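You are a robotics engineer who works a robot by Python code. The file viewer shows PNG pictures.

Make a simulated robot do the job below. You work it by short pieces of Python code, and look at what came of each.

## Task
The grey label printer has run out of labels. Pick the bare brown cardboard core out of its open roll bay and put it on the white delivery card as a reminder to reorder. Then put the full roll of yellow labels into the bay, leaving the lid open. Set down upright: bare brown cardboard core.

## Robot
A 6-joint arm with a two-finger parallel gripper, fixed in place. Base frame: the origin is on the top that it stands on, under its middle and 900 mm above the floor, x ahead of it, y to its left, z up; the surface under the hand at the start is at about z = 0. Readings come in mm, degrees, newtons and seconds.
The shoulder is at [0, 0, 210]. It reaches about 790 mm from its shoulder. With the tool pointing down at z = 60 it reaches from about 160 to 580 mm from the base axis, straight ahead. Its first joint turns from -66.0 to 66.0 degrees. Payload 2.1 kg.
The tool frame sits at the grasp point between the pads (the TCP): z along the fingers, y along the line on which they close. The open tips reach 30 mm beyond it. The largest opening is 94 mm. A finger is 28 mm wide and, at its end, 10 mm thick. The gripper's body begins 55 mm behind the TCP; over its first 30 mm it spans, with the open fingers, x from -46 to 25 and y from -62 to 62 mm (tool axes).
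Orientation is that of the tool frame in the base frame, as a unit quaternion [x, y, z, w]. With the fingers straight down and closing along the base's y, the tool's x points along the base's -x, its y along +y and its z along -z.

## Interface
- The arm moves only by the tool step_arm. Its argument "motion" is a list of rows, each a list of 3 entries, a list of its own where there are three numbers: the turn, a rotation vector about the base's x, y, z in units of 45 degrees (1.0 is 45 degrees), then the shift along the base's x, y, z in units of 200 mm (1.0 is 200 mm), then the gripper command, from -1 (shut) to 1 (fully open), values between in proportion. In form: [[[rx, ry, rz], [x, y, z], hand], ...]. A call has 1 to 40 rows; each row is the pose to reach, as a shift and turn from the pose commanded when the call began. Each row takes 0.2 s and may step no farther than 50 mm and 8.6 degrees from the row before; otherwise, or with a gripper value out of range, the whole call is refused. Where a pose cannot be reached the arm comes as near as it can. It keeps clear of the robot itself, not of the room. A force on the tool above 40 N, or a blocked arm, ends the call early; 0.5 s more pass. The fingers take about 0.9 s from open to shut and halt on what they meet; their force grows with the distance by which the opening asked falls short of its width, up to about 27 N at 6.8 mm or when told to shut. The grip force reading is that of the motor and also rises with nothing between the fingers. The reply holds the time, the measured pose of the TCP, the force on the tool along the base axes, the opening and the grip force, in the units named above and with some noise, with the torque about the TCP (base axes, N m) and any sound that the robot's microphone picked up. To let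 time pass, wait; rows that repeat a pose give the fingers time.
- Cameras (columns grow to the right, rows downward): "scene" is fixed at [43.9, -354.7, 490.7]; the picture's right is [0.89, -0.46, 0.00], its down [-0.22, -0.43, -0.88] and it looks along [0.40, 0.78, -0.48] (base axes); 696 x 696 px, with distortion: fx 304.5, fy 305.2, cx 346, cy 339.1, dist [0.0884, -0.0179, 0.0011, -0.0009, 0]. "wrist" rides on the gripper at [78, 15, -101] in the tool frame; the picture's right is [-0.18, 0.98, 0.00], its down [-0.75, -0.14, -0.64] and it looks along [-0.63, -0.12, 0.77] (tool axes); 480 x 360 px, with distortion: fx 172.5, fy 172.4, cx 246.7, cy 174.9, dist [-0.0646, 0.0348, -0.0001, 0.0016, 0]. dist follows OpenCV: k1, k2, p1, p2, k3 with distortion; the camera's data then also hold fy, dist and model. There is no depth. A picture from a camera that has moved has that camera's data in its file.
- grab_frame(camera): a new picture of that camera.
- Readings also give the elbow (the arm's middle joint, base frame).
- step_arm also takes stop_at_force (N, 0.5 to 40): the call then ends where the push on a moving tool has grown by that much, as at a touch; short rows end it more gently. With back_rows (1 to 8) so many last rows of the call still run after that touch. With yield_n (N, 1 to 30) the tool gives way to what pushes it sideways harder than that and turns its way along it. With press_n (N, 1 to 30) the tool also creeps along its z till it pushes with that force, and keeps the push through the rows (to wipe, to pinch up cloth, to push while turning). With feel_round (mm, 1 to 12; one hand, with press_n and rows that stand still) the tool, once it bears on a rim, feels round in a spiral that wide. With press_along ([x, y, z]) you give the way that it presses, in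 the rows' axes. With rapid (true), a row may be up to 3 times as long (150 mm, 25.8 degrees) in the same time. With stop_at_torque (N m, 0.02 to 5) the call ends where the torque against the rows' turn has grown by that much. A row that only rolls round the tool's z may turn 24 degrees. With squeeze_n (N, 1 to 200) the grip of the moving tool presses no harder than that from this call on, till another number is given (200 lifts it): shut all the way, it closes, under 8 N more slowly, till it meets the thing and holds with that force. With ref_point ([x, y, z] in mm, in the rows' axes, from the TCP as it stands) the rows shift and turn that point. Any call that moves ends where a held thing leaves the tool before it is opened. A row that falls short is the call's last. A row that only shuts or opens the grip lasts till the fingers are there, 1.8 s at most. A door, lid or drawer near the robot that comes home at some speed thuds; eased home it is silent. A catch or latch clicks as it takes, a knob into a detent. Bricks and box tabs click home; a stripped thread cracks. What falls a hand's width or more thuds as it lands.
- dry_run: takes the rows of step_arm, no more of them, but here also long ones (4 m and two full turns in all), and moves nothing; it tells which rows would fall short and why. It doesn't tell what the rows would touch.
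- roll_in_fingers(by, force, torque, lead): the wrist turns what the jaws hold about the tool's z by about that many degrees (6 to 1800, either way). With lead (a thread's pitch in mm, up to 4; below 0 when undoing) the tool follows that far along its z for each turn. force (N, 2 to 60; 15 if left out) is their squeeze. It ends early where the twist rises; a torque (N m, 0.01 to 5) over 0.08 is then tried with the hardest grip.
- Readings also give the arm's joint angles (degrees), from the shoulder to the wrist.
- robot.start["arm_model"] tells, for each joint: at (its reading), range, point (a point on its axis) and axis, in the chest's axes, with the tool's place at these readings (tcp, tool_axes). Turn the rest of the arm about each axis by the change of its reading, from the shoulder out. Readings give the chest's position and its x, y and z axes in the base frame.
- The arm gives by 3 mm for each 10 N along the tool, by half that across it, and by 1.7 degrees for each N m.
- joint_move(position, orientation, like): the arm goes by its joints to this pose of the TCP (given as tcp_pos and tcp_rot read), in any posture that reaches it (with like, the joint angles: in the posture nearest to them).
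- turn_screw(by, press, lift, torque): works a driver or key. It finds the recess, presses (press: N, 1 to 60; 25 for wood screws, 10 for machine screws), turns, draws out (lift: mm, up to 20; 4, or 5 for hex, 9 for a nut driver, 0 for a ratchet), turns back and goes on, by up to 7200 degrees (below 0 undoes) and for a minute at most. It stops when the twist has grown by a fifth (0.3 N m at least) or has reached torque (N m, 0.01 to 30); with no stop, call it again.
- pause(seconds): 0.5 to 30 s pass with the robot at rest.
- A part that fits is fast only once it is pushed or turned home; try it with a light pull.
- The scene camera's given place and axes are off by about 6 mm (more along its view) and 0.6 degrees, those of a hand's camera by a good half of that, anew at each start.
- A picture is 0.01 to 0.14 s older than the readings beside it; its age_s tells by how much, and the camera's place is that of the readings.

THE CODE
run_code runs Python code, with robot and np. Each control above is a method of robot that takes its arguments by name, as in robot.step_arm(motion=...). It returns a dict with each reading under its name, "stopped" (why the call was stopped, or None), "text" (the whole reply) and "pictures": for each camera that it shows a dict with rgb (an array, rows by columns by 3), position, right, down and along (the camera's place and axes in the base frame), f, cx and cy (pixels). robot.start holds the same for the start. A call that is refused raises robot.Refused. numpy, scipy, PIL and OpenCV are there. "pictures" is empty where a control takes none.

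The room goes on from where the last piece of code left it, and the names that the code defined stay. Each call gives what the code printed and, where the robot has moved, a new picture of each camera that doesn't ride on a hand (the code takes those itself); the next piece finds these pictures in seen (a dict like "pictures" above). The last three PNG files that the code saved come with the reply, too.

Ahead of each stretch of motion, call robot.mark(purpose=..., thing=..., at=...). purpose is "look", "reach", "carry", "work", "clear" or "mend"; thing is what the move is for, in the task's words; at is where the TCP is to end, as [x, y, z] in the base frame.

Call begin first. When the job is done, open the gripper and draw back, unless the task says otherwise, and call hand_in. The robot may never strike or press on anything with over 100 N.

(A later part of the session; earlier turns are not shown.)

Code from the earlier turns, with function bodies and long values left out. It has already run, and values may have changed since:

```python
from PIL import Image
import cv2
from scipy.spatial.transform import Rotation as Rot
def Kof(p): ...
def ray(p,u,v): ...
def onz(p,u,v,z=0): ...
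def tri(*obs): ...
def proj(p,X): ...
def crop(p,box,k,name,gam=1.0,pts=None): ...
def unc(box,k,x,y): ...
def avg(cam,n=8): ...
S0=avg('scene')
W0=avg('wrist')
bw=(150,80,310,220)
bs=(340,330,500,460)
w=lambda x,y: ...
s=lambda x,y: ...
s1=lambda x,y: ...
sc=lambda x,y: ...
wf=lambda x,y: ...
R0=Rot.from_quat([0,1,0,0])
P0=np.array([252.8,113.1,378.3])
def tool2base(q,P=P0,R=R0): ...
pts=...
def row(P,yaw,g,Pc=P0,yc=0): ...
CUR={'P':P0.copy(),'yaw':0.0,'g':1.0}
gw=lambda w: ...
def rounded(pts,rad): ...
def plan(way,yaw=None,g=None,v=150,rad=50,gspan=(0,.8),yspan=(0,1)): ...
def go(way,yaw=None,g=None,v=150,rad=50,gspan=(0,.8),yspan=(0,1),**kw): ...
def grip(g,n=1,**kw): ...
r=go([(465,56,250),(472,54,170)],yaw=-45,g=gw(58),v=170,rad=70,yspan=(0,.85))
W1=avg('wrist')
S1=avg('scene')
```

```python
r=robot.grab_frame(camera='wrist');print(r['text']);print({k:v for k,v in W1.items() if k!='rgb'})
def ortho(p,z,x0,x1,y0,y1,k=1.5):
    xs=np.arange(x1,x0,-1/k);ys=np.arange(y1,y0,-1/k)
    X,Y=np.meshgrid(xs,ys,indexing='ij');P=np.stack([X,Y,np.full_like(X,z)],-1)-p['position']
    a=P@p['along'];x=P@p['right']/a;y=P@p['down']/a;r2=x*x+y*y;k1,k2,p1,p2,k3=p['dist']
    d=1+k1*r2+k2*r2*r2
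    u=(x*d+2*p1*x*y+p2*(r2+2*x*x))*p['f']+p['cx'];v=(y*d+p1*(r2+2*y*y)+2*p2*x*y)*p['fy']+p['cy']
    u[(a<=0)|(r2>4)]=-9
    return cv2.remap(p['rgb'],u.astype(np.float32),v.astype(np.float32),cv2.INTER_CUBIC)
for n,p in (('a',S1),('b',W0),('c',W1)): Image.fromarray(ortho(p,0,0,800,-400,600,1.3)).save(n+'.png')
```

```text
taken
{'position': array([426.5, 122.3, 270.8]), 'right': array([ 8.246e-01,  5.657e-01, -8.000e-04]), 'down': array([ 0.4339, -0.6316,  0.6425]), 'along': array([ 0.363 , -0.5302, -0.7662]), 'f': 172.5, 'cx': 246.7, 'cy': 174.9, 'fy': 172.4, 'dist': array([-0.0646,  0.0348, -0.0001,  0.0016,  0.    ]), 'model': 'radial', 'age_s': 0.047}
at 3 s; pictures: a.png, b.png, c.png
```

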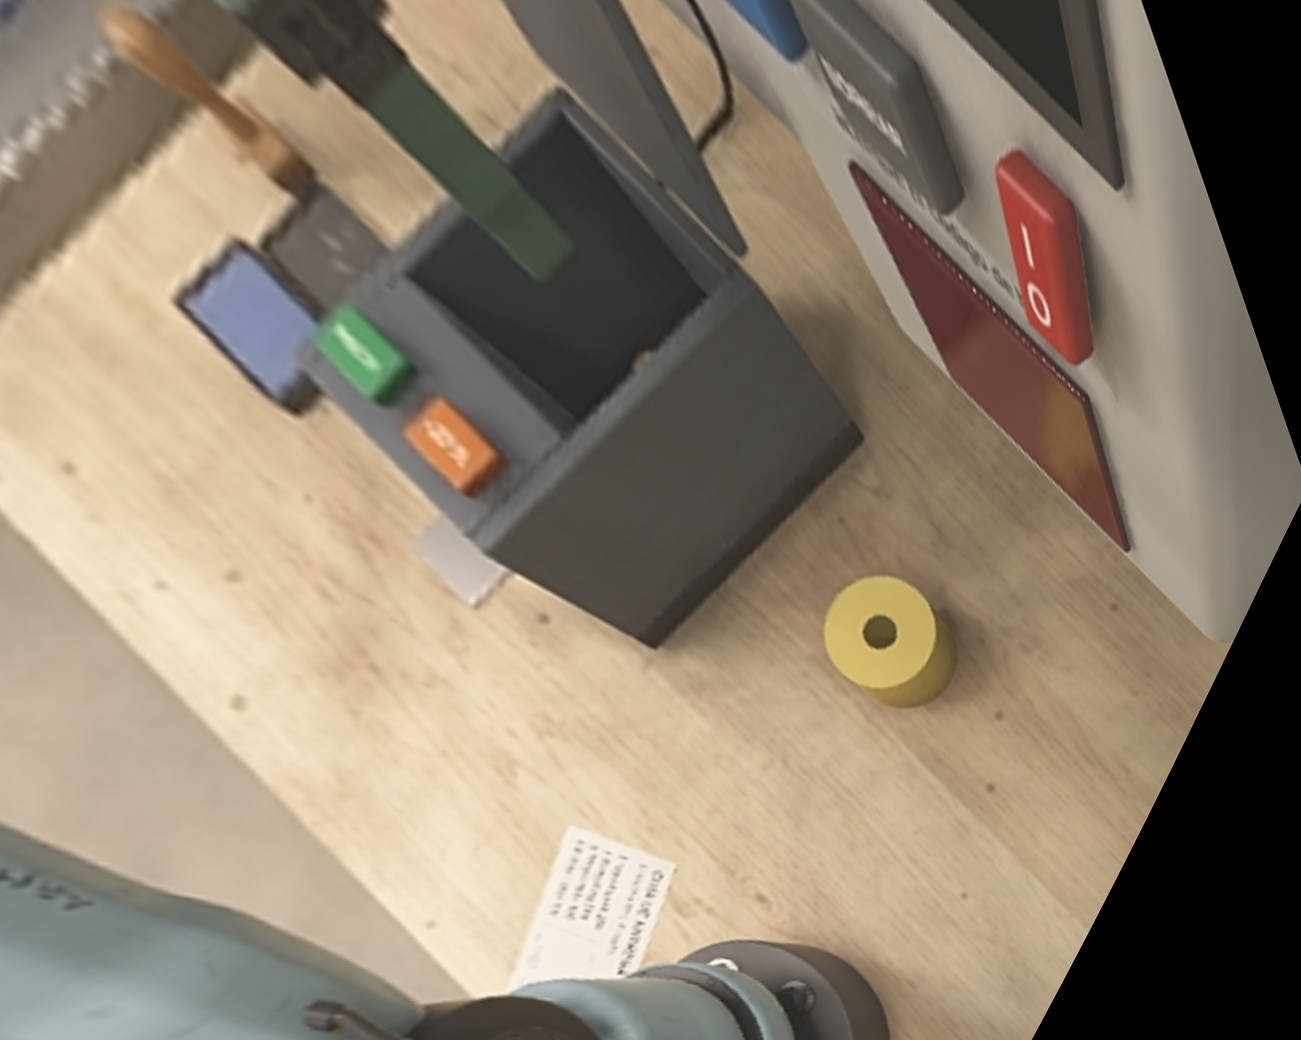

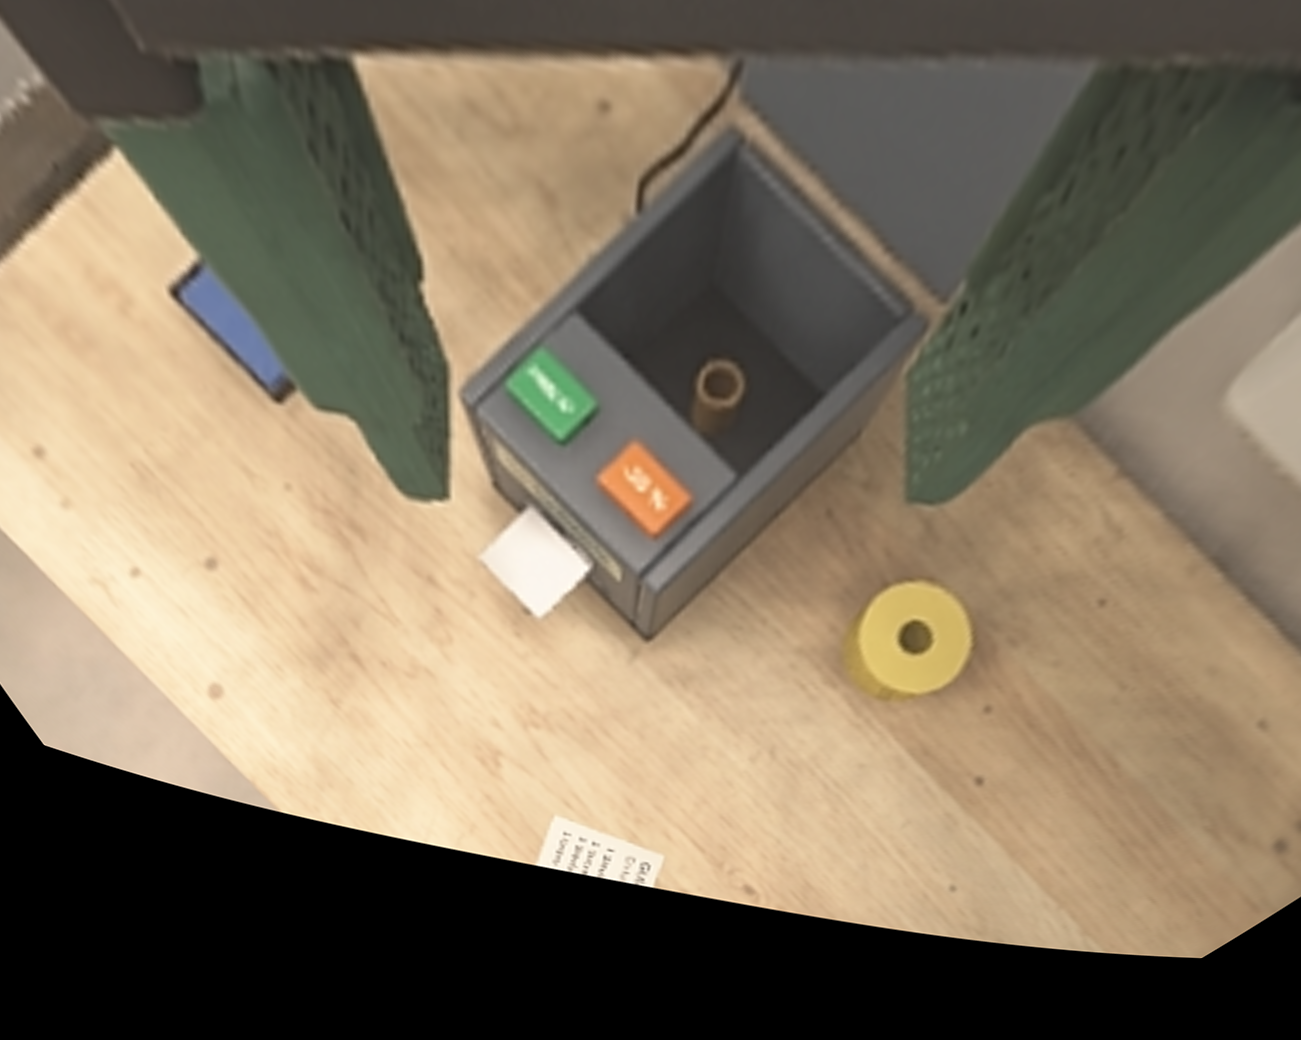

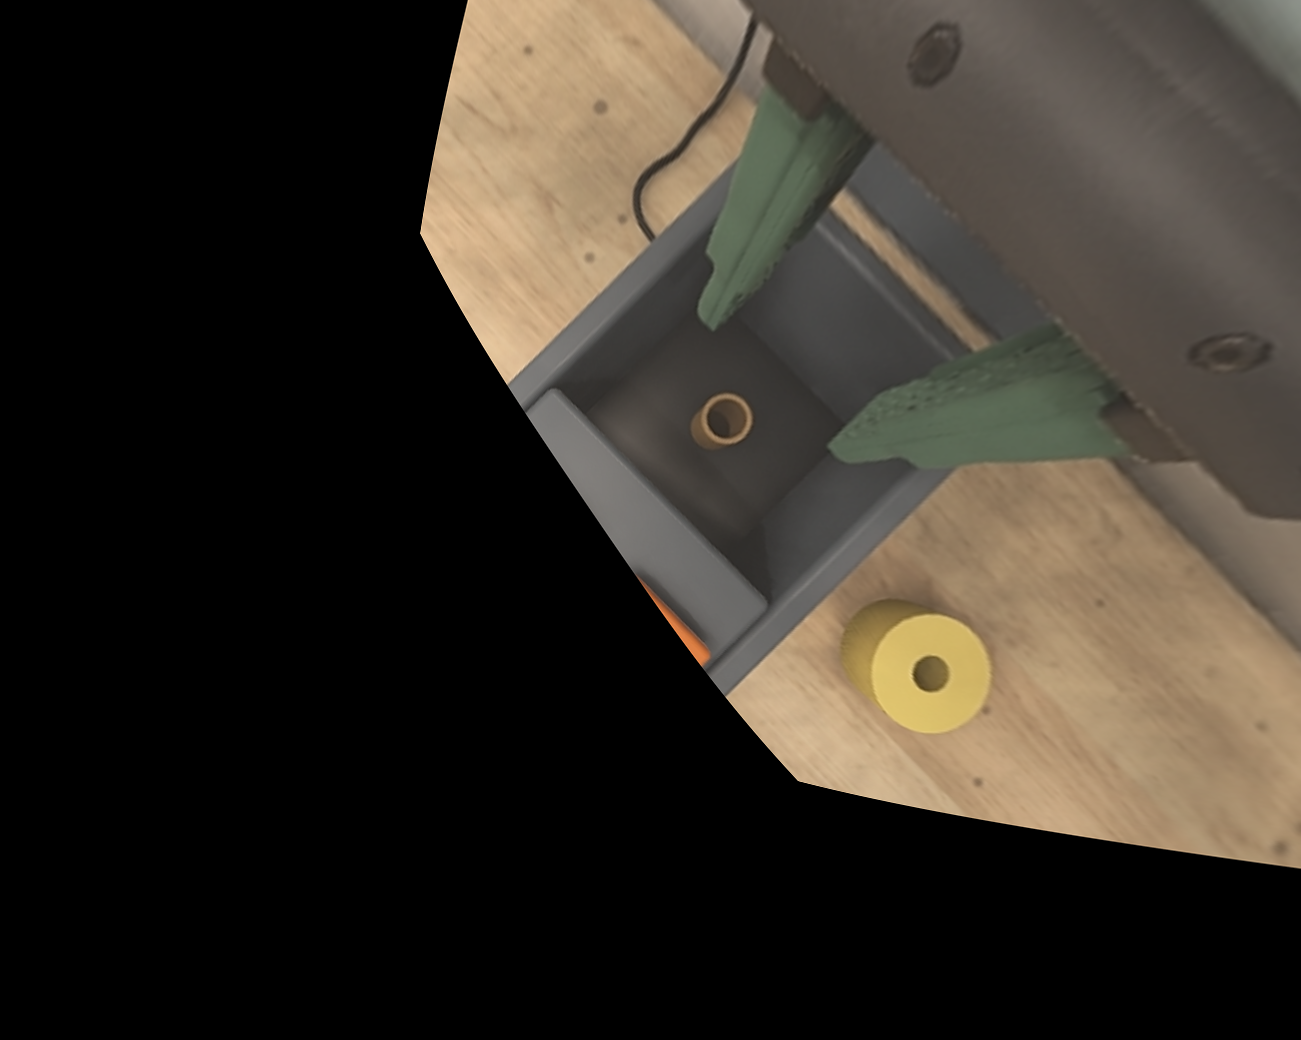

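```python
from scipy.optimize import least_squares
def o2p(p,c,r): return tuple(proj(p,[800-r/1.3,600-c/1.3,0])[0])
cams={'S':S1,'A':W0,'B':W1}
T=lambda **k:{c:o2p(cams[c],*v) for c,v in k.items()}
table=[T(S=(1114,607),A=(1102,602),B=(1100,603)),T(S=(999,716),A=(988,709),B=(986,710)),T(S=(991,788),A=(979,780),B=(978,782)),
T(A=(1280,846),B=(1280,848)),T(A=(1262,724),B=(1261,726)),T(A=(604,106),B=(600,107)),T(S=(965,896),A=(953,888)),T(S=(238,703),A=(215,691)),T(S=(233,575),A=(211,563)),T(S=(160,585),A=(135,572)),T(S=(68,468),A=(39,452)),
T(S=(569,826),A=(555,816)),T(S=(677,864),A=(663,855)),T(S=(654,649),A=(646,640))]
free={'roll':T(S=(880,631.5),A=(915,636.5),B=(931,673.5)),'core':T(A=(720,383.5),B=(727,418.5)),
'bayFN':{'A':unc(bw,8,663,510),'S':unc(bs,8,460,417),**T(B=(771,605))},'bayFF':{'A':unc(bw,8,1003,714),'S':unc(bs,8,535,163),**T(B=(555,386))},
'bayBF':{'A':unc(bw,8,778,935),'S':unc(bs,8,1012,236)},'bayBN':{'A':unc(bw,8,460,785),'S':unc(bs,8,1035,528)},
'orange':{'A':unc(bw,8,835,450),'S':unc(bs,8,302,295)},'green':{'A':unc(bw,8,1037,578),'S':unc(bs,8,358,160)}}
def corr(p,e):
    M=np.stack([p['right'],p['down'],p['along']],1);N=M@Rot.from_rotvec(np.radians(e[3:])).as_matrix()
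    q=dict(p);q['position']=p['position']+M@e[:3];q['right'],q['down'],q['along']=N.T;return q
x0=np.r_[np.zeros(12),np.concatenate([onz(W0,*t['A'])[:2] for t in table]),np.concatenate([tri(*[(cams[c],*v) for c,v in t.items()])[0] for t in free.values()])]
def res(x):
    C={'S':corr(S1,x[:6]),'A':corr(W0,x[6:12]),'B':corr(W1,x[6:12])};out=[x[:3]/[4,4,7],x[3:6]/.5,x[6:9]/2.5,x[9:12]/.3];i=12
    for t in table:
        X=np.r_[x[i:i+2],0];i+=2
        for c,v in t.items(): out.append((proj(C[c],X)[0]-v)/.3)
    for n,t in free.items():
        X=x[i:i+3];i+=3
        for c,v in t.items(): out.append((proj(C[c],X)[0]-v)/(.8 if 'bay' in n else .3))
    return np.concatenate(out)
sol=least_squares(res,x0);x=sol.x;ES,EW=x[:6],x[6:12]
print(sol.cost,ES.round(2),EW.round(2))
for n,X in zip(free,x[12+2*len(table):].reshape(-1,3)): print(n,X.round(1))
A,B,S=corr(W0,EW),corr(W1,EW),corr(S1,ES)
print('raw core',tri((W0,*free['core']['A']),(W1,*free['core']['B'])),'raw roll',tri((W0,*free['roll']['A']),(W1,*free['roll']['B'])))
uv=lambda X:np.array([(X[0]-X[1])/2**.5,(X[0]+X[1])/2**.5,X[2]]).round(1)
b1=lambda x,y:unc((150,90,340,240),7,x,y)
for z in (45,50,55): print('core',z,onz(B,*b1(668,148),z).round(1),np.linalg.norm(onz(B,*b1(581,148),z)-onz(B,*b1(756,148),z)))
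for z in (5,10,15,20): print('floor',z,'corefront',uv(onz(B,*b1(672,10),z)),'back',uv(onz(B,*b1(480,425),z)),uv(onz(B,*b1(900,357),z)),'sides',uv(onz(B,*b1(380,280),z)),uv(onz(B,*b1(1022,150),z)),'A',uv(onz(A,*unc(bw,8,778,775),z)))
for q in [(873,326),(857,581),(390,372),(495,627)]: print(onz(S,*sc(*q)[1:]).round(1))
# fingertips in wrist view
for q in [(430,357),(925,272),(490,535)]: print('tip',uv(onz(B,*b1(*q),139.7)-[470.3,56.3,0]),uv(onz(W1,*b1(*q),139.7)-[470.3,56.3,0]))
Image.fromarray(ortho(S,0,-50,250,0,300,3)).save('a.png')
```

```text
14.259136171822956 [ 3.63  2.32 10.73  0.73 -0.13  0.24] [0.73 0.79 0.47 0.05 0.09 0.04]
roll [301.6 -86.1  33.8]
core [469.3  56.8  53.2]
bayFN [374.8  55.9 114.5]
bayFF [472.3 151.9 113.1]
bayBF [565.3  57.4 112.7]
bayBN [470.8 -39.3 111.7]
orange [361.9 111.7 121.9]
green [415.6 165.5 121.8]
raw core (array([468.2,  56. ,  53.3]), [0.8, 0.8]) raw roll (array([300.5, -86.5,  34.6]), [0.6, 0.6])
core 45 [470.8  55.4  45. ] 32.77771581023442
core 50 [469.9  56.8  50. ] 32.05237168765618
core 55 [468.9  58.3  55. ] 31.32702756507796
floor 5 corefront [279.5 375.3   5. ] back [368.7 308.2   5. ] [368.8 415.8   5. ] sides [325.5 296.2   5. ] [322.  446.1   5. ] A [367.5 446.6   5. ]
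floor 10 corefront [278.3 375.6  10. ] back [365.9 309.7  10. ] [366.  415.3  10. ] sides [323.4 297.9  10. ] [320. 445.  10.] A [364.  444.2  10. ]
floor 15 corefront [277.1 375.8  15. ] back [363.  311.2  15. ] [363.1 414.7  15. ] sides [321.4 299.6  15. ] [318.  443.9  15. ] A [360.5 441.8  15. ]
floor 20 corefront [275.9 376.1  20. ] back [360.1 312.7  20. ] [360.2 414.2  20. ] sides [319.3 301.4  20. ] [316.  442.8  20. ] A [357.  439.3  20. ]
[174.1 175.    0. ]
[143.7  91.6  -0. ]
[ 53.9 220.7  -0. ]
[ 63.3 120.    0. ]
tip [-11.8 -26.7 139.7] [-12.8 -27.5 139.7]
tip [-11.9  33.3 139.7] [-12.9  32.5 139.7]
tip [ 15.8 -27.1 139.7] [ 14.8 -27.9 139.7]
at 3 s; pictures: a.png
```

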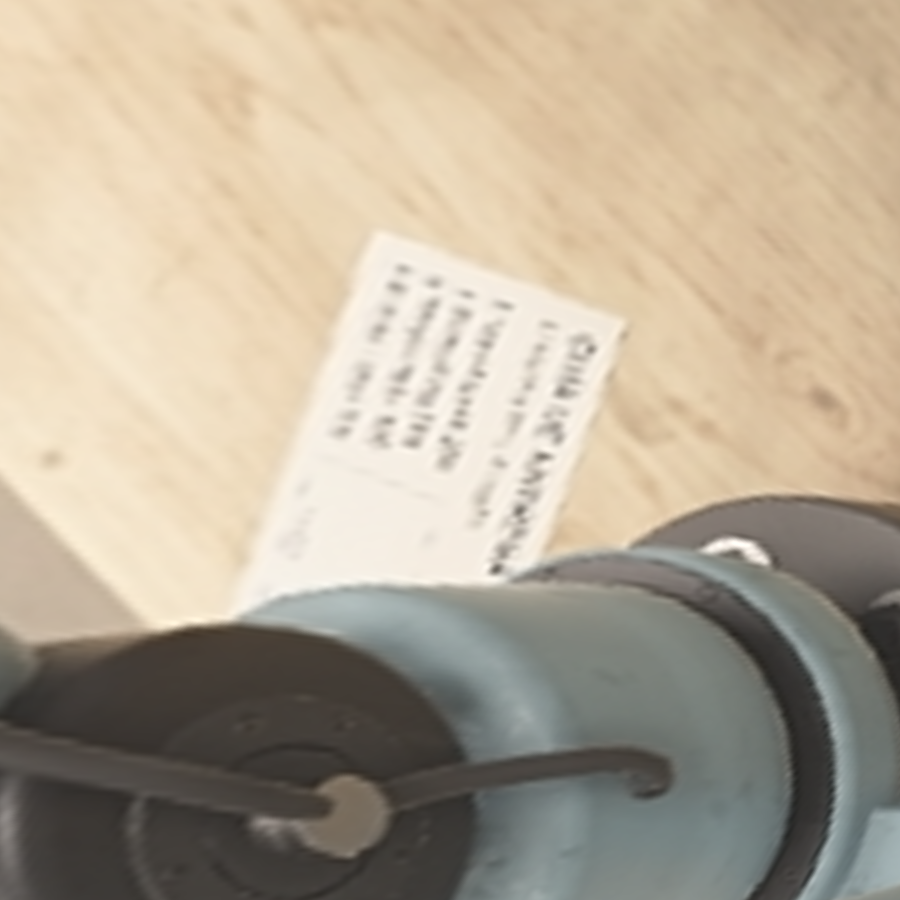

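```python
CUR['P']=np.array([470.3,56.3,169.7])
robot.mark(purpose='reach',thing='bare brown cardboard core',at=[468,56,59])
r=go([(468,56,59)],v=100)
W2=avg('wrist',4)
crop(W2,(0,0,480,360),3,'w0.png',0.7)
```

```text
time: 4.9
tcp_pos: [469.2, 54.7, 60.0]
tcp_rot: [0.382, 0.924, 0.0, 0.0]
ft_force: [-0.6, -0.3, 0.4]
wrist_torque: [0.03, -0.01, -0.02]
grip_width: 57.8
gripper_force: 0.1
joint angles: [-6.5, 41.8, 0.0, 124.3, 0.0, 89.9, 51.5]
elbow: [164.6, 16.3, 393.9]
joints allow a turn about the tool's z of: [120.0, -220.0]
chest position: [0.2, -0.0, 209.4]
chest axes: [[1.0, 0.0, 0.0], [0.0, 1.0, 0.0], [0.0, 0.0, 1.0]]
at 5 s; pictures: scene, w0.png
```

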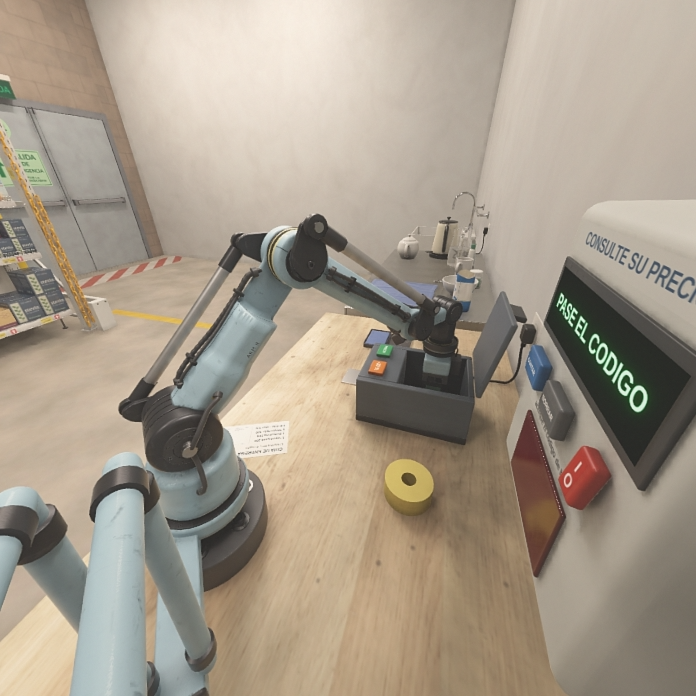

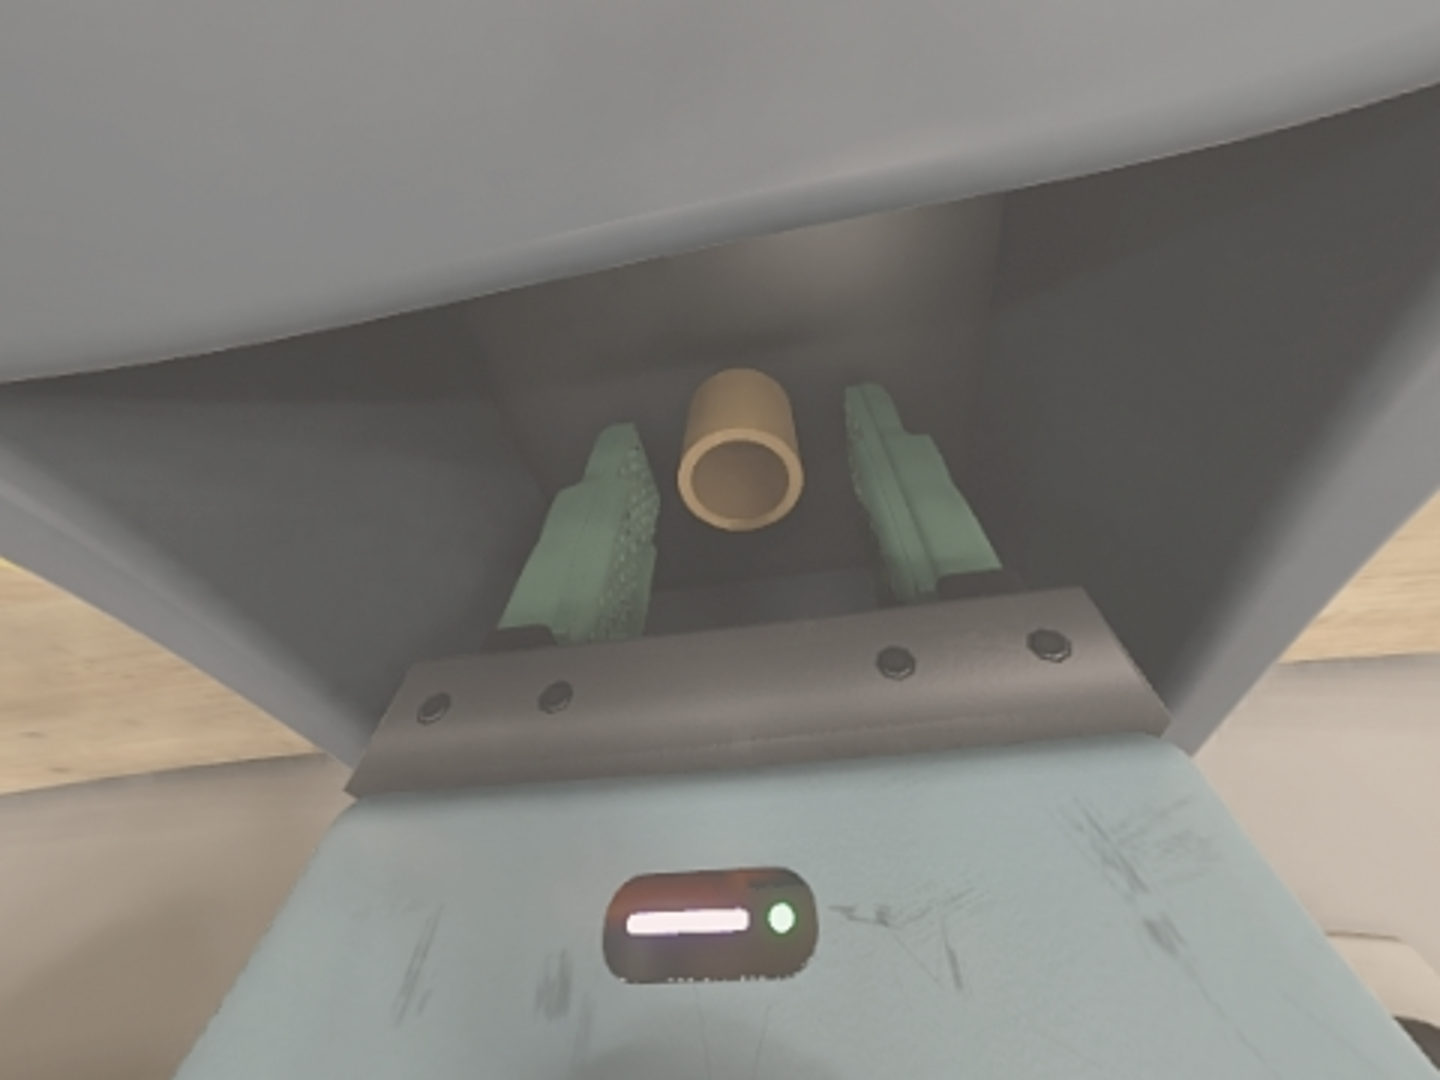

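```python
CUR['P']=np.array([469.5,54.0,59.3])
robot.mark(purpose='reach',thing='bare brown cardboard core',at=[469,55,60])
r=grip(-1,squeeze_n=10)
W3=avg('wrist',4)
crop(W3,(0,0,480,360),3,'w0.png',0.7)
f3=lambda x,y:unc((0,0,480,360),3,x,y)
C2=corr(W2,EW)
print(tri((A,*free['core']['A']),(B,*free['core']['B']),(C2,*f3(741,479))))
print('bottom front',tri((B,*b1(672,10)),(C2,*f3(742,368))))
for z in (15,18,21): print(z,uv(onz(C2,*f3(742,368),z)),uv(onz(C2,*f3(760,577),z)))
rows,Ps,_,_=plan([(469,55,200),(250,120,200),(104,151,130),(104,151,60)],v=190,rad=[35,80,50]);print(Ps.round(0));print(robot.dry_run(motion=rows)['text'])
```

```text
time: 8.1
tcp_pos: [469.2, 54.7, 59.9]
tcp_rot: [0.382, 0.924, 0.0, 0.0]
ft_force: [-0.3, 1.1, 0.2]
mean force: [-0.03, 0.07, 0.03]
wrist_torque: [-0.02, 0.0, 0.0]
grip_width: 28.7
gripper_force: 7.8
joint angles: [-6.5, 41.8, 0.0, 124.3, 0.0, 89.9, 51.5]
elbow: [164.6, 16.3, 393.9]
joints allow a turn about the tool's z of: [120.0, -220.0]
chest position: [0.2, -0.0, 209.4]
chest axes: [[1.0, 0.0, 0.0], [0.0, 1.0, 0.0], [0.0, 0.0, 1.0]]
(array([469.8,  56.7,  53.1]), [0.4, 0.5, 0.8])
bottom front (array([459.5,  73.2,  31.5]), [0.1, 0.1])
15 [280.  375.6  15. ] [367.  366.8  15. ]
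18 [278.8 375.8  18. ] [364.  367.2  18. ]
21 [277.5 376.   21. ] [361.  367.6  21. ]
[[469.  54.  69.]
 [469.  54.  94.]
 [469.  55. 130.]
 [469.  55. 166.]
 [453.  60. 196.]
 [419.  70. 200.]
 [384.  80. 200.]
 [349.  91. 200.]
 [314. 101. 200.]
 [279. 111. 197.]
 [245. 120. 190.]
 [211. 128. 179.]
 [178. 135. 165.]
 [146. 142. 150.]
 [118. 148. 127.]
 [105. 151.  95.]
 [104. 151.  69.]
 [104. 151.  60.]]
every row is in reach
at 8 s; pictures: scene, w0.png
```

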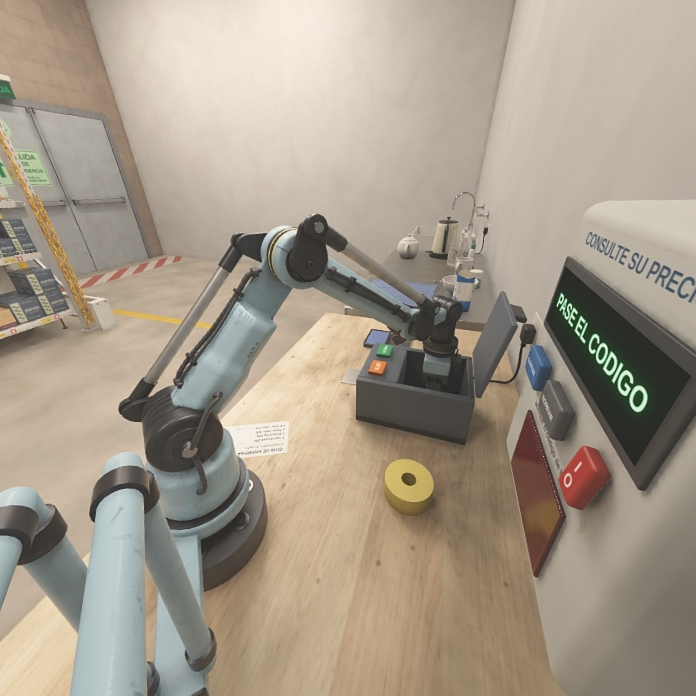

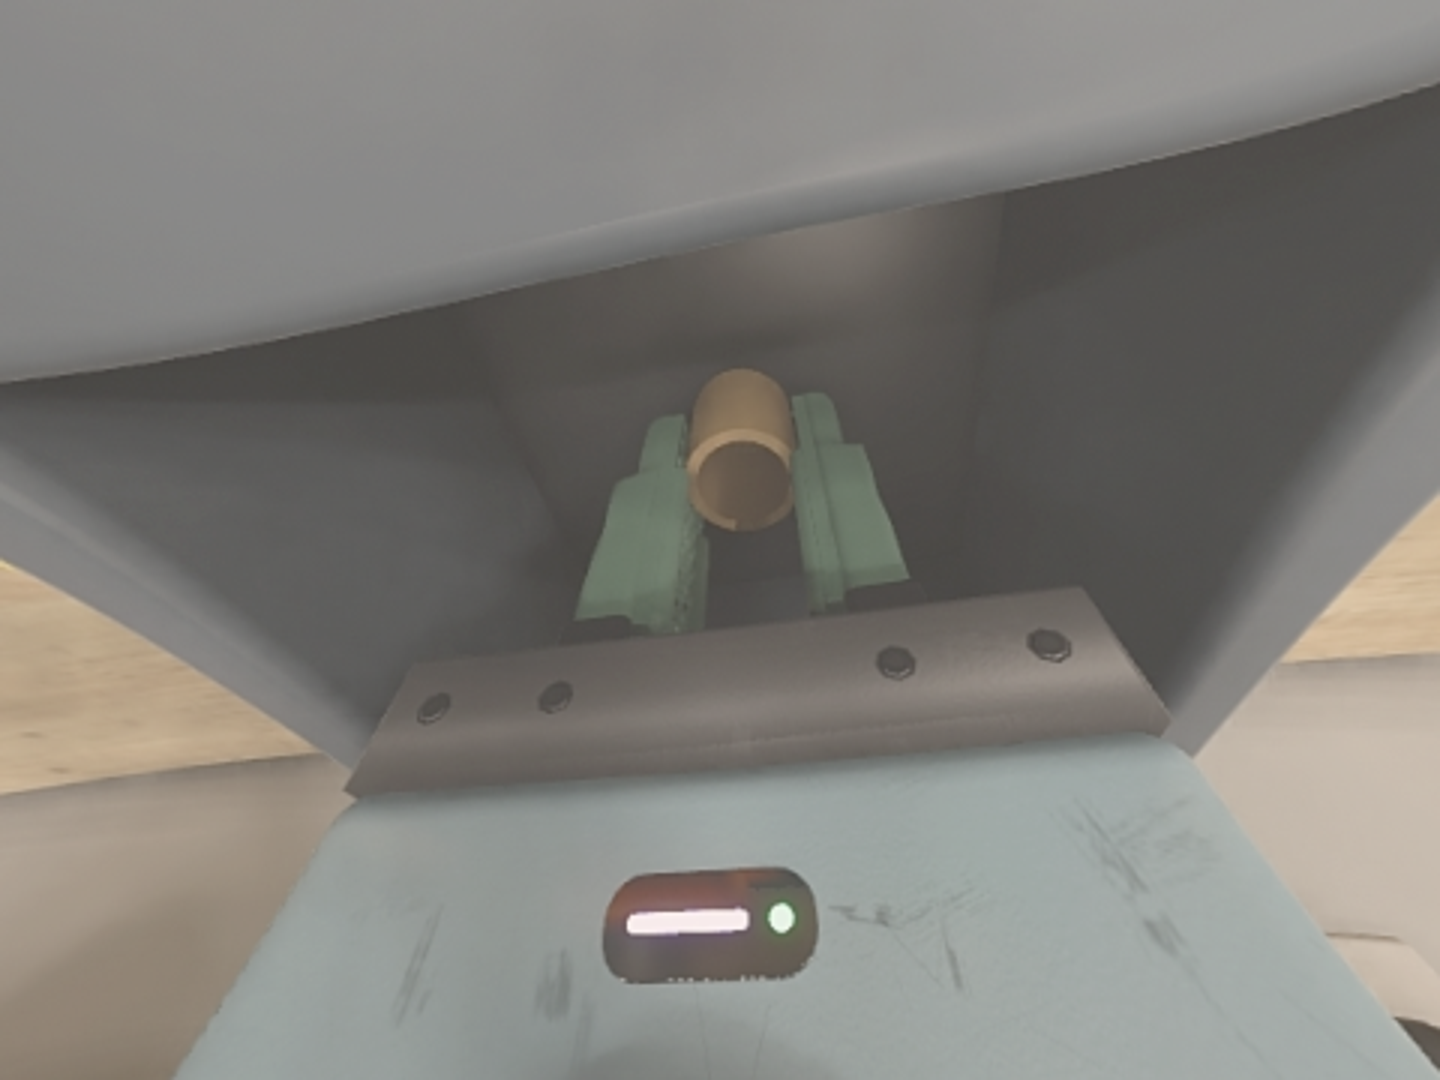

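```python
robot.mark(purpose='carry',thing='bare brown cardboard core',at=[102,154,52])
r=go([(469,55,200),(250,120,200),(102,154,130),(102,154,52)],v=170,rad=[35,80,50])
W4=avg('wrist',4);S4=avg('scene',4)
crop(W4,(0,0,480,360),3,'w0.png',1)
crop(S4,(180,330,340,490),7,'s0.png',1)
```

```text
time: 12.5
tcp_pos: [101.6, 153.4, 52.9]
tcp_rot: [0.384, 0.923, 0.0, 0.003]
ft_force: [0.2, 0.2, 0.4]
wrist_torque: [-0.02, 0.0, 0.02]
grip_width: 27.9
gripper_force: 8.3
joint angles: [-56.7, -14.3, 0.0, 144.4, -0.2, 90.0, 101.7]
elbow: [-31.9, -54.5, 452.4]
joints allow a turn about the tool's z of: [70.0, -270.0]
chest position: [0.2, -0.0, 209.4]
chest axes: [[1.0, 0.0, 0.0], [0.0, 1.0, 0.0], [0.0, 0.0, 1.0]]
at 13 s; pictures: scene, w0.png, s0.png
```

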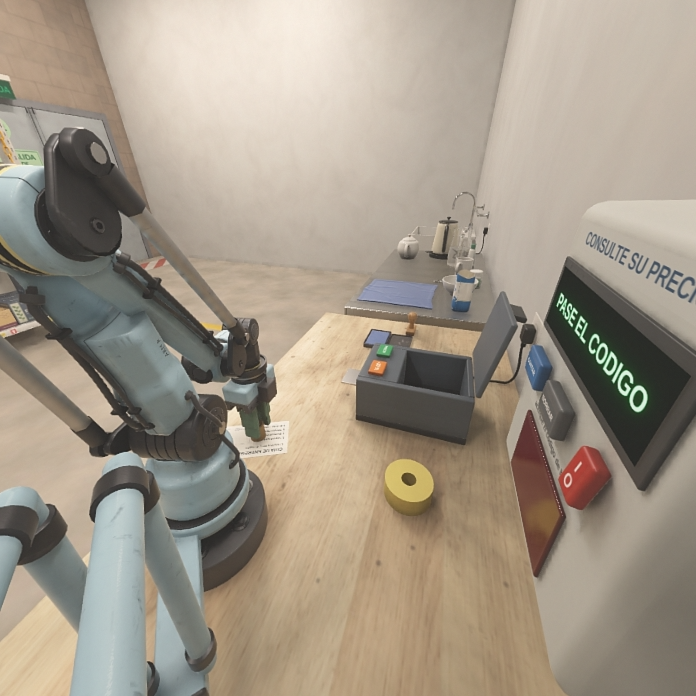

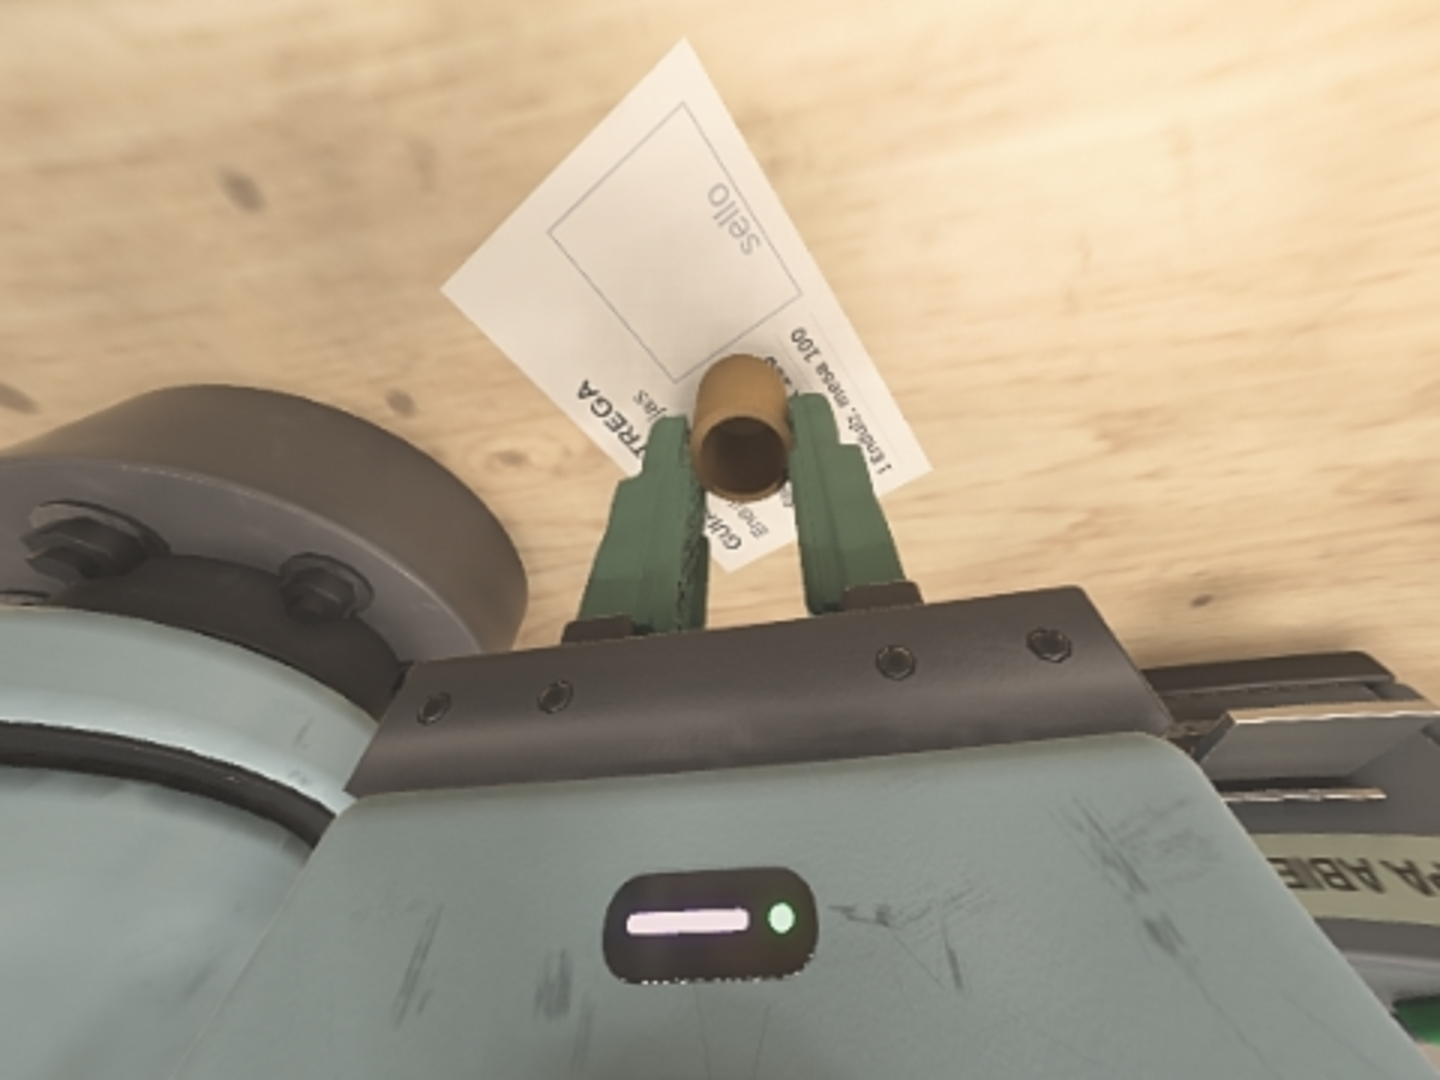

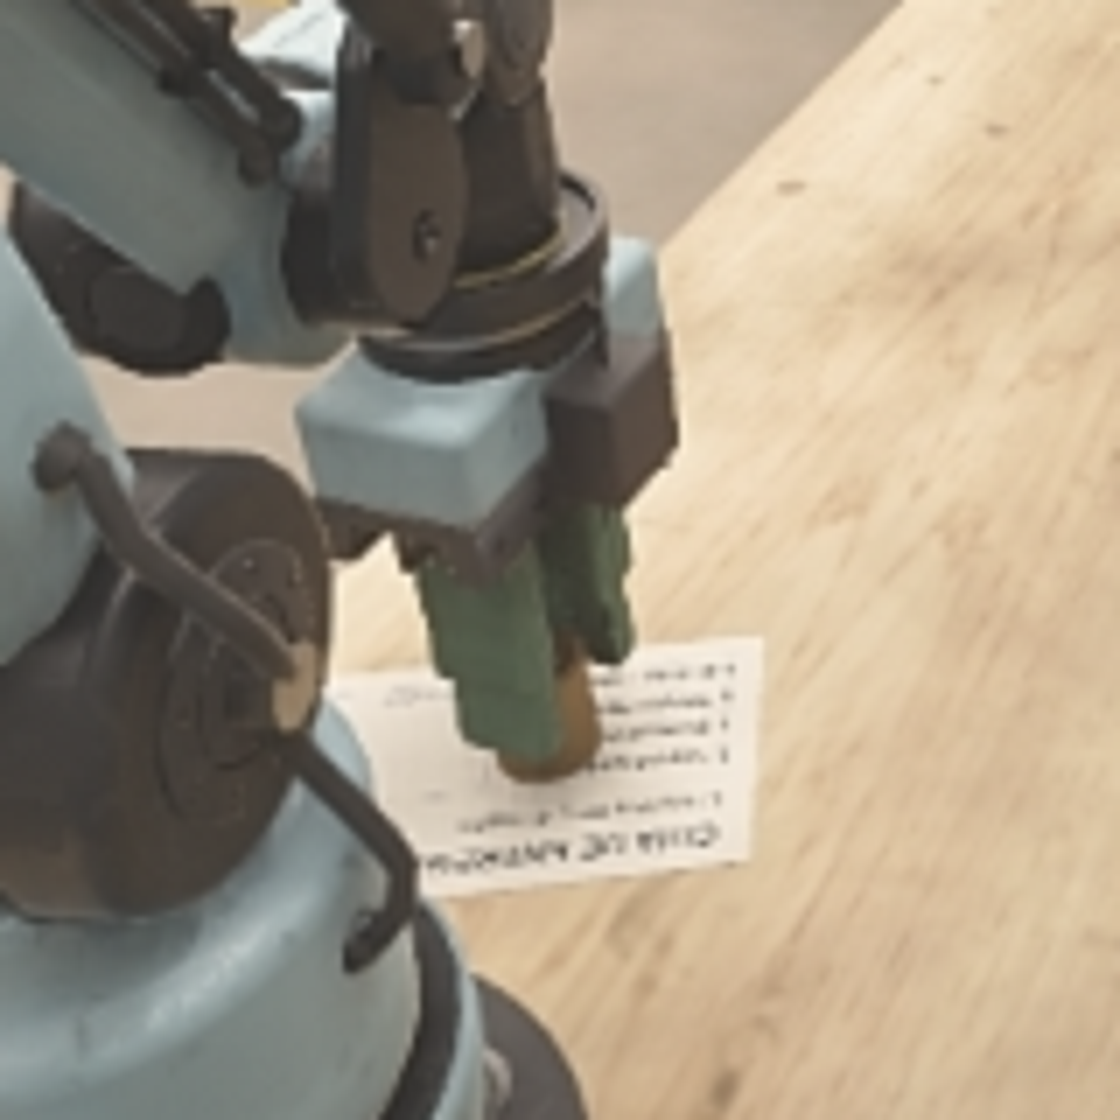

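```python
bx=(212,105,284,190)
W4=avg('wrist',8);S4=avg('scene',8)
crop(W3,bx,12,'a.png',0.7);crop(W4,bx,12,'b.png',0.55);crop(S4,(238,400,288,450),18,'c.png',0.6)
```

```text
at 13 s; pictures: a.png, b.png, c.png
```

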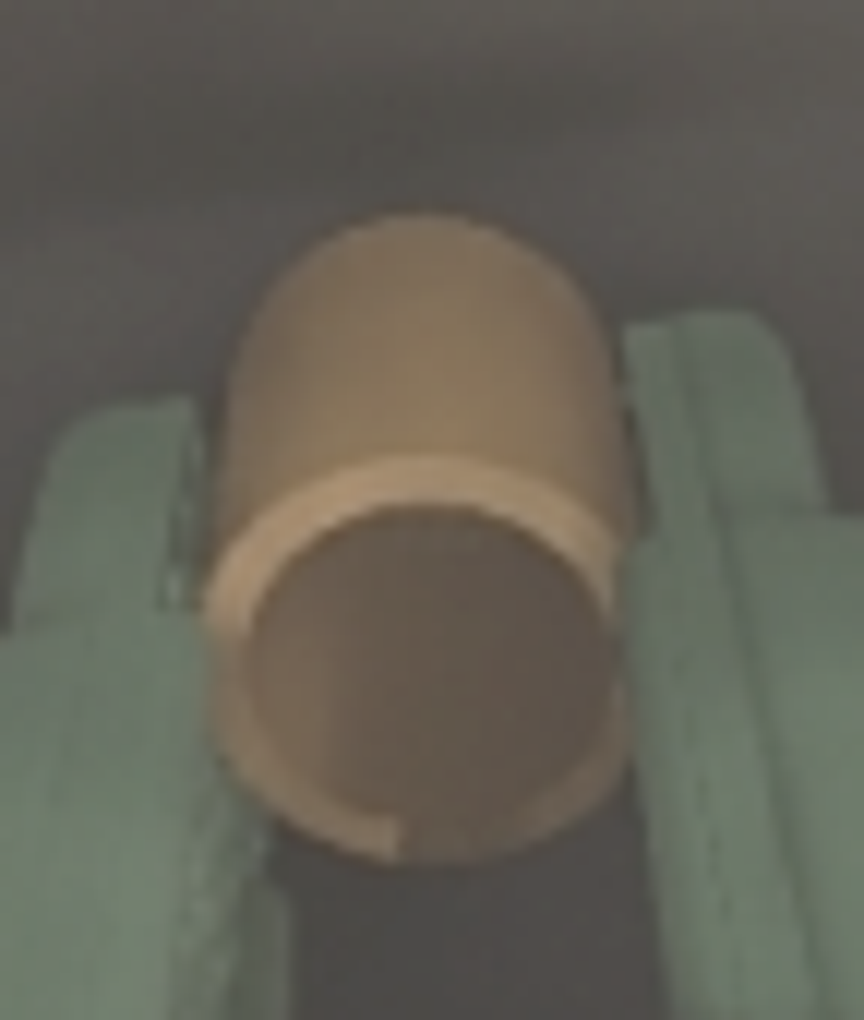

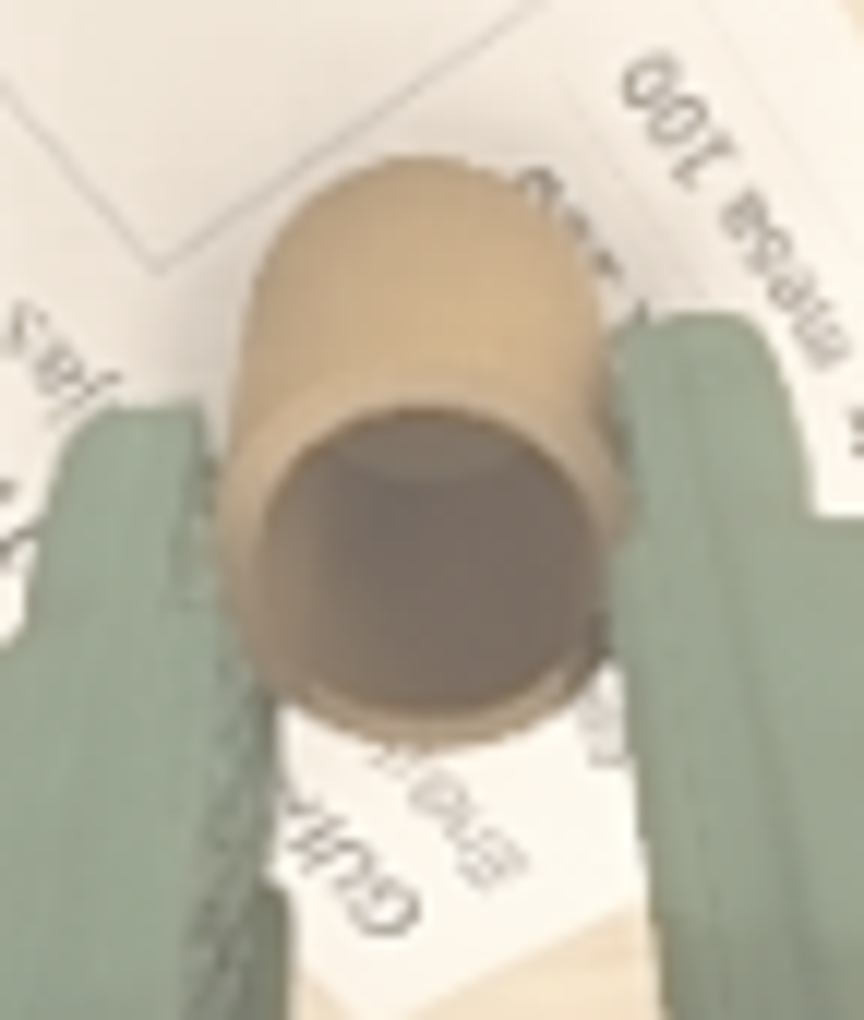

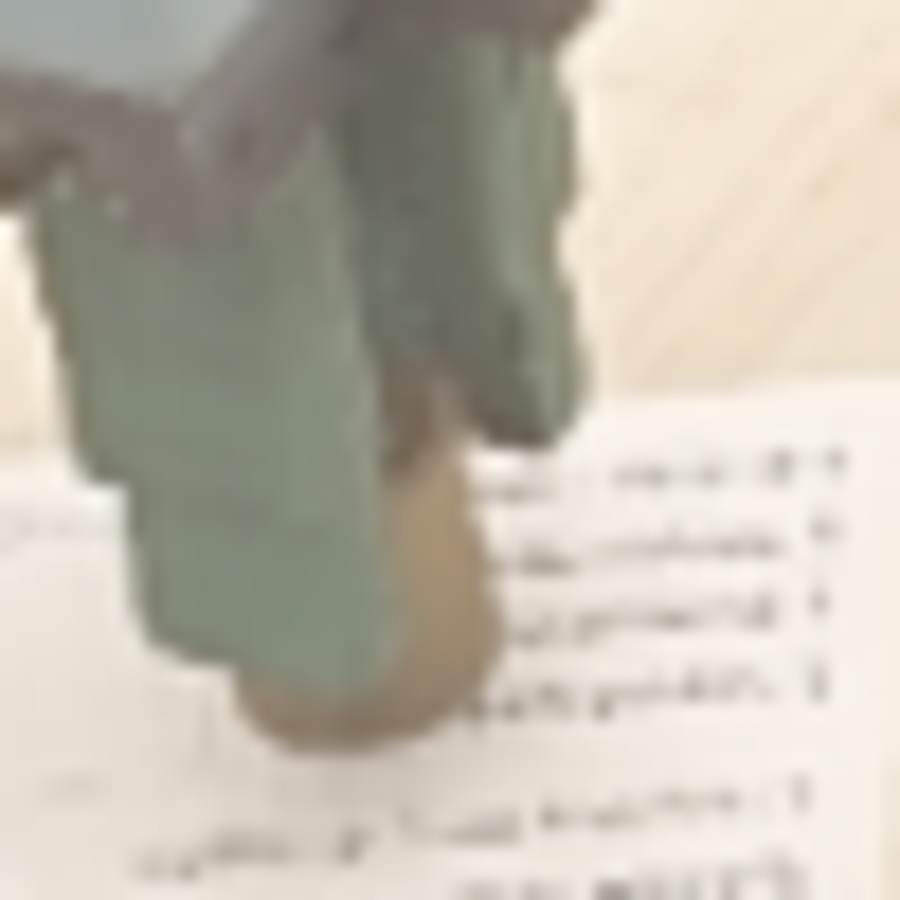

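```python
def circ(c,n,r,m=360):
    a=np.cross(n,[0,1,0]);a/=np.linalg.norm(a);b=np.cross(n,a);t=np.linspace(0,2*np.pi,m)
    return c+r*(np.outer(np.cos(t),a)+np.outer(np.sin(t),b))
def fitcore(p,obs,c0,dims=None,ztop=None):
    def rs(x):
        c=x[:3].copy()
        if dims is None: n=np.array([0,0,1.]);ro,ri,h=x[3:];c[2]=ztop
        else: n=np.array([x[3],x[4],1]);n/=np.linalg.norm(n);ro,ri,h=dims
        out=[]
        for k,(cc,r) in {'to':(c,ro),'ti':(c,ri),'bo':(c-n*h,ro),'bi':(c-n*h,ri)}.items():
            for q in obs.get(k,[]):
                o,d=ray(p,*unc(bx,12,*q));X=o+d*((cc-o)@n)/(d@n);out.append(np.linalg.norm(X-cc)-r)
        return out
    s_=least_squares(rs,np.r_[c0,[15,12,34] if dims is None else [0,0]]);return s_.x,s_.cost
o3={'to':[(430,452),(300,487),(215,580),(560,495),(430,866),(300,828),(560,825),(225,740)],'ti':[(430,503),(310,545),(250,660),(550,550),(612,660),(400,820),(290,765),(560,775)],'bo':[(425,213),(320,245),(255,320),(530,245),(590,310)]}
o4={'to':[(430,750),(300,712),(550,710),(215,550),(420,365),(265,435)],'ti':[(425,406),(310,445),(257,560),(540,450),(592,550),(430,712),(310,672),(545,665)],'bo':[(420,155),(320,188),(262,260),(510,180),(580,255)],'bi':[(420,480),(350,460),(500,460)]}
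x3,c=fitcore(corr(W3,EW),o3,[469,56,53],ztop=53.2);print(x3.round(2),c, uv(x3[:3]-[469.2,54.7,60]))
C4=corr(W4,EW)
x4,c=fitcore(C4,o4,[101,154,40],dims=x3[3:]);print(x4.round(3),c,uv(x4[:3]-[101.6,153.4,52.9]),'tilt',np.degrees(x4[3:]))
cc=[onz(C4,*f3(*q)) for q in [(685,38),(441,290),(728,573),(933,468)]];print(np.round(cc,1),np.mean(cc,0))
n=np.array([x4[3],x4[4],1]);n/=np.linalg.norm(n)
crop(S4,(238,400,288,450),18,'c.png',0.6,proj(S,np.r_[circ(x4[:3],n,x3[3],40),circ(x4[:3]-n*x3[5],n,x3[3],40)]))
```

```text
[  471.78    56.   -2331.5     15.18    11.8     35.09] 1.9009010516098288 [ 9.0000e-01  2.7000e+00 -2.3915e+03]
[ 1.02641e+02  1.56083e+02  3.30910e+01 -1.30000e-02  2.80000e-02] 1.712426595320315 [ -1.2   2.6 -19.8] tilt [-0.74585259  1.61401657]
[[ 42.7 221.1   0. ]
 [ 11.7 136.9   0. ]
 [142.3  88.1   0. ]
 [173.6 173.3   0. ]] [ 92.58953543 154.84121351   0.        ]
at 13 s; pictures: c.png
```

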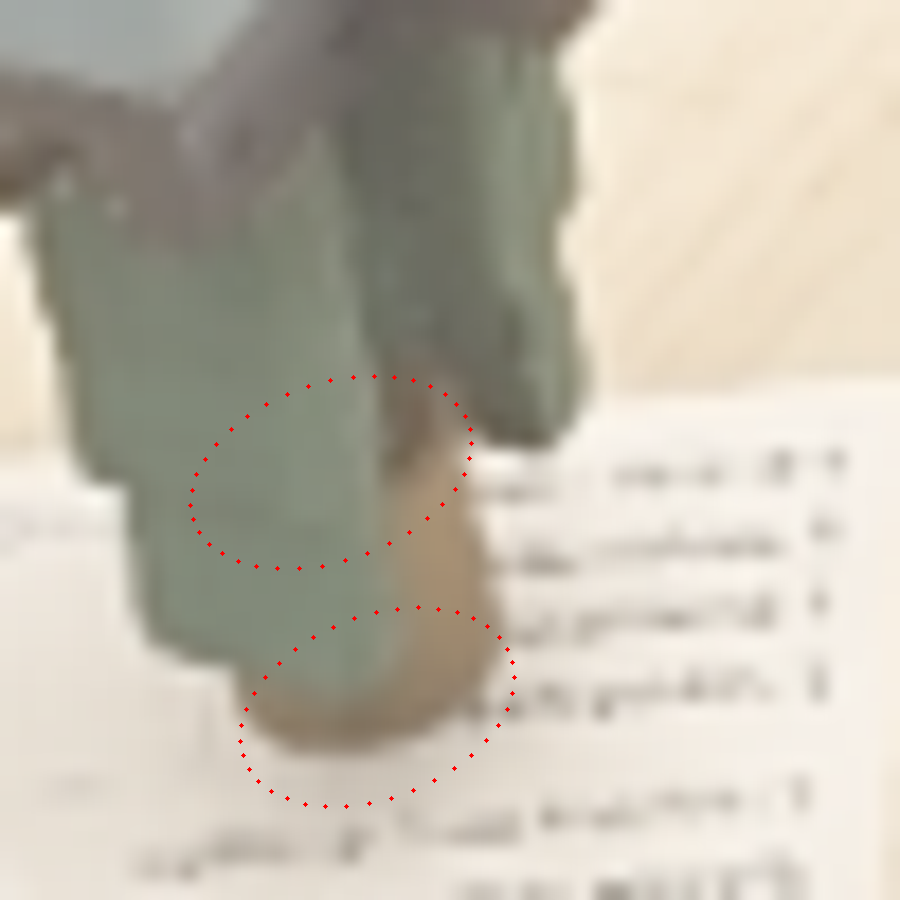

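```python
robot.mark(purpose='carry',thing='bare brown cardboard core',at=[102,154,47])
r=go([(102,154,42)],v=10,stop_at_force=2)
W5=avg('wrist',6);S5=avg('scene',6)
crop(W5,bx,12,'b.png',0.55);crop(S5,(238,400,288,450),18,'c.png',0.6)
```

```text
time: 13.7
tcp_pos: [100.6, 153.5, 51.2]
tcp_rot: [0.384, 0.923, 0.0, 0.003]
ft_force: [-0.7, 0.6, -0.3]
wrist_torque: [0.01, -0.02, -0.01]
grip_width: 27.9
gripper_force: 8.0
joint angles: [-56.6, -13.6, 0.0, 145.3, -0.2, 90.0, 101.7]
elbow: [-31.1, -49.5, 451.9]
joints allow a turn about the tool's z of: [70.0, -270.0]
chest position: [0.2, -0.0, 209.4]
chest axes: [[1.0, 0.0, 0.0], [0.0, 1.0, 0.0], [0.0, 0.0, 1.0]]
stopped in row 3: the force on the tool changed by as much as was asked; the commanded pose now lies on the row's line, as far along as the tool got
at 14 s; pictures: scene, b.png, c.png
```

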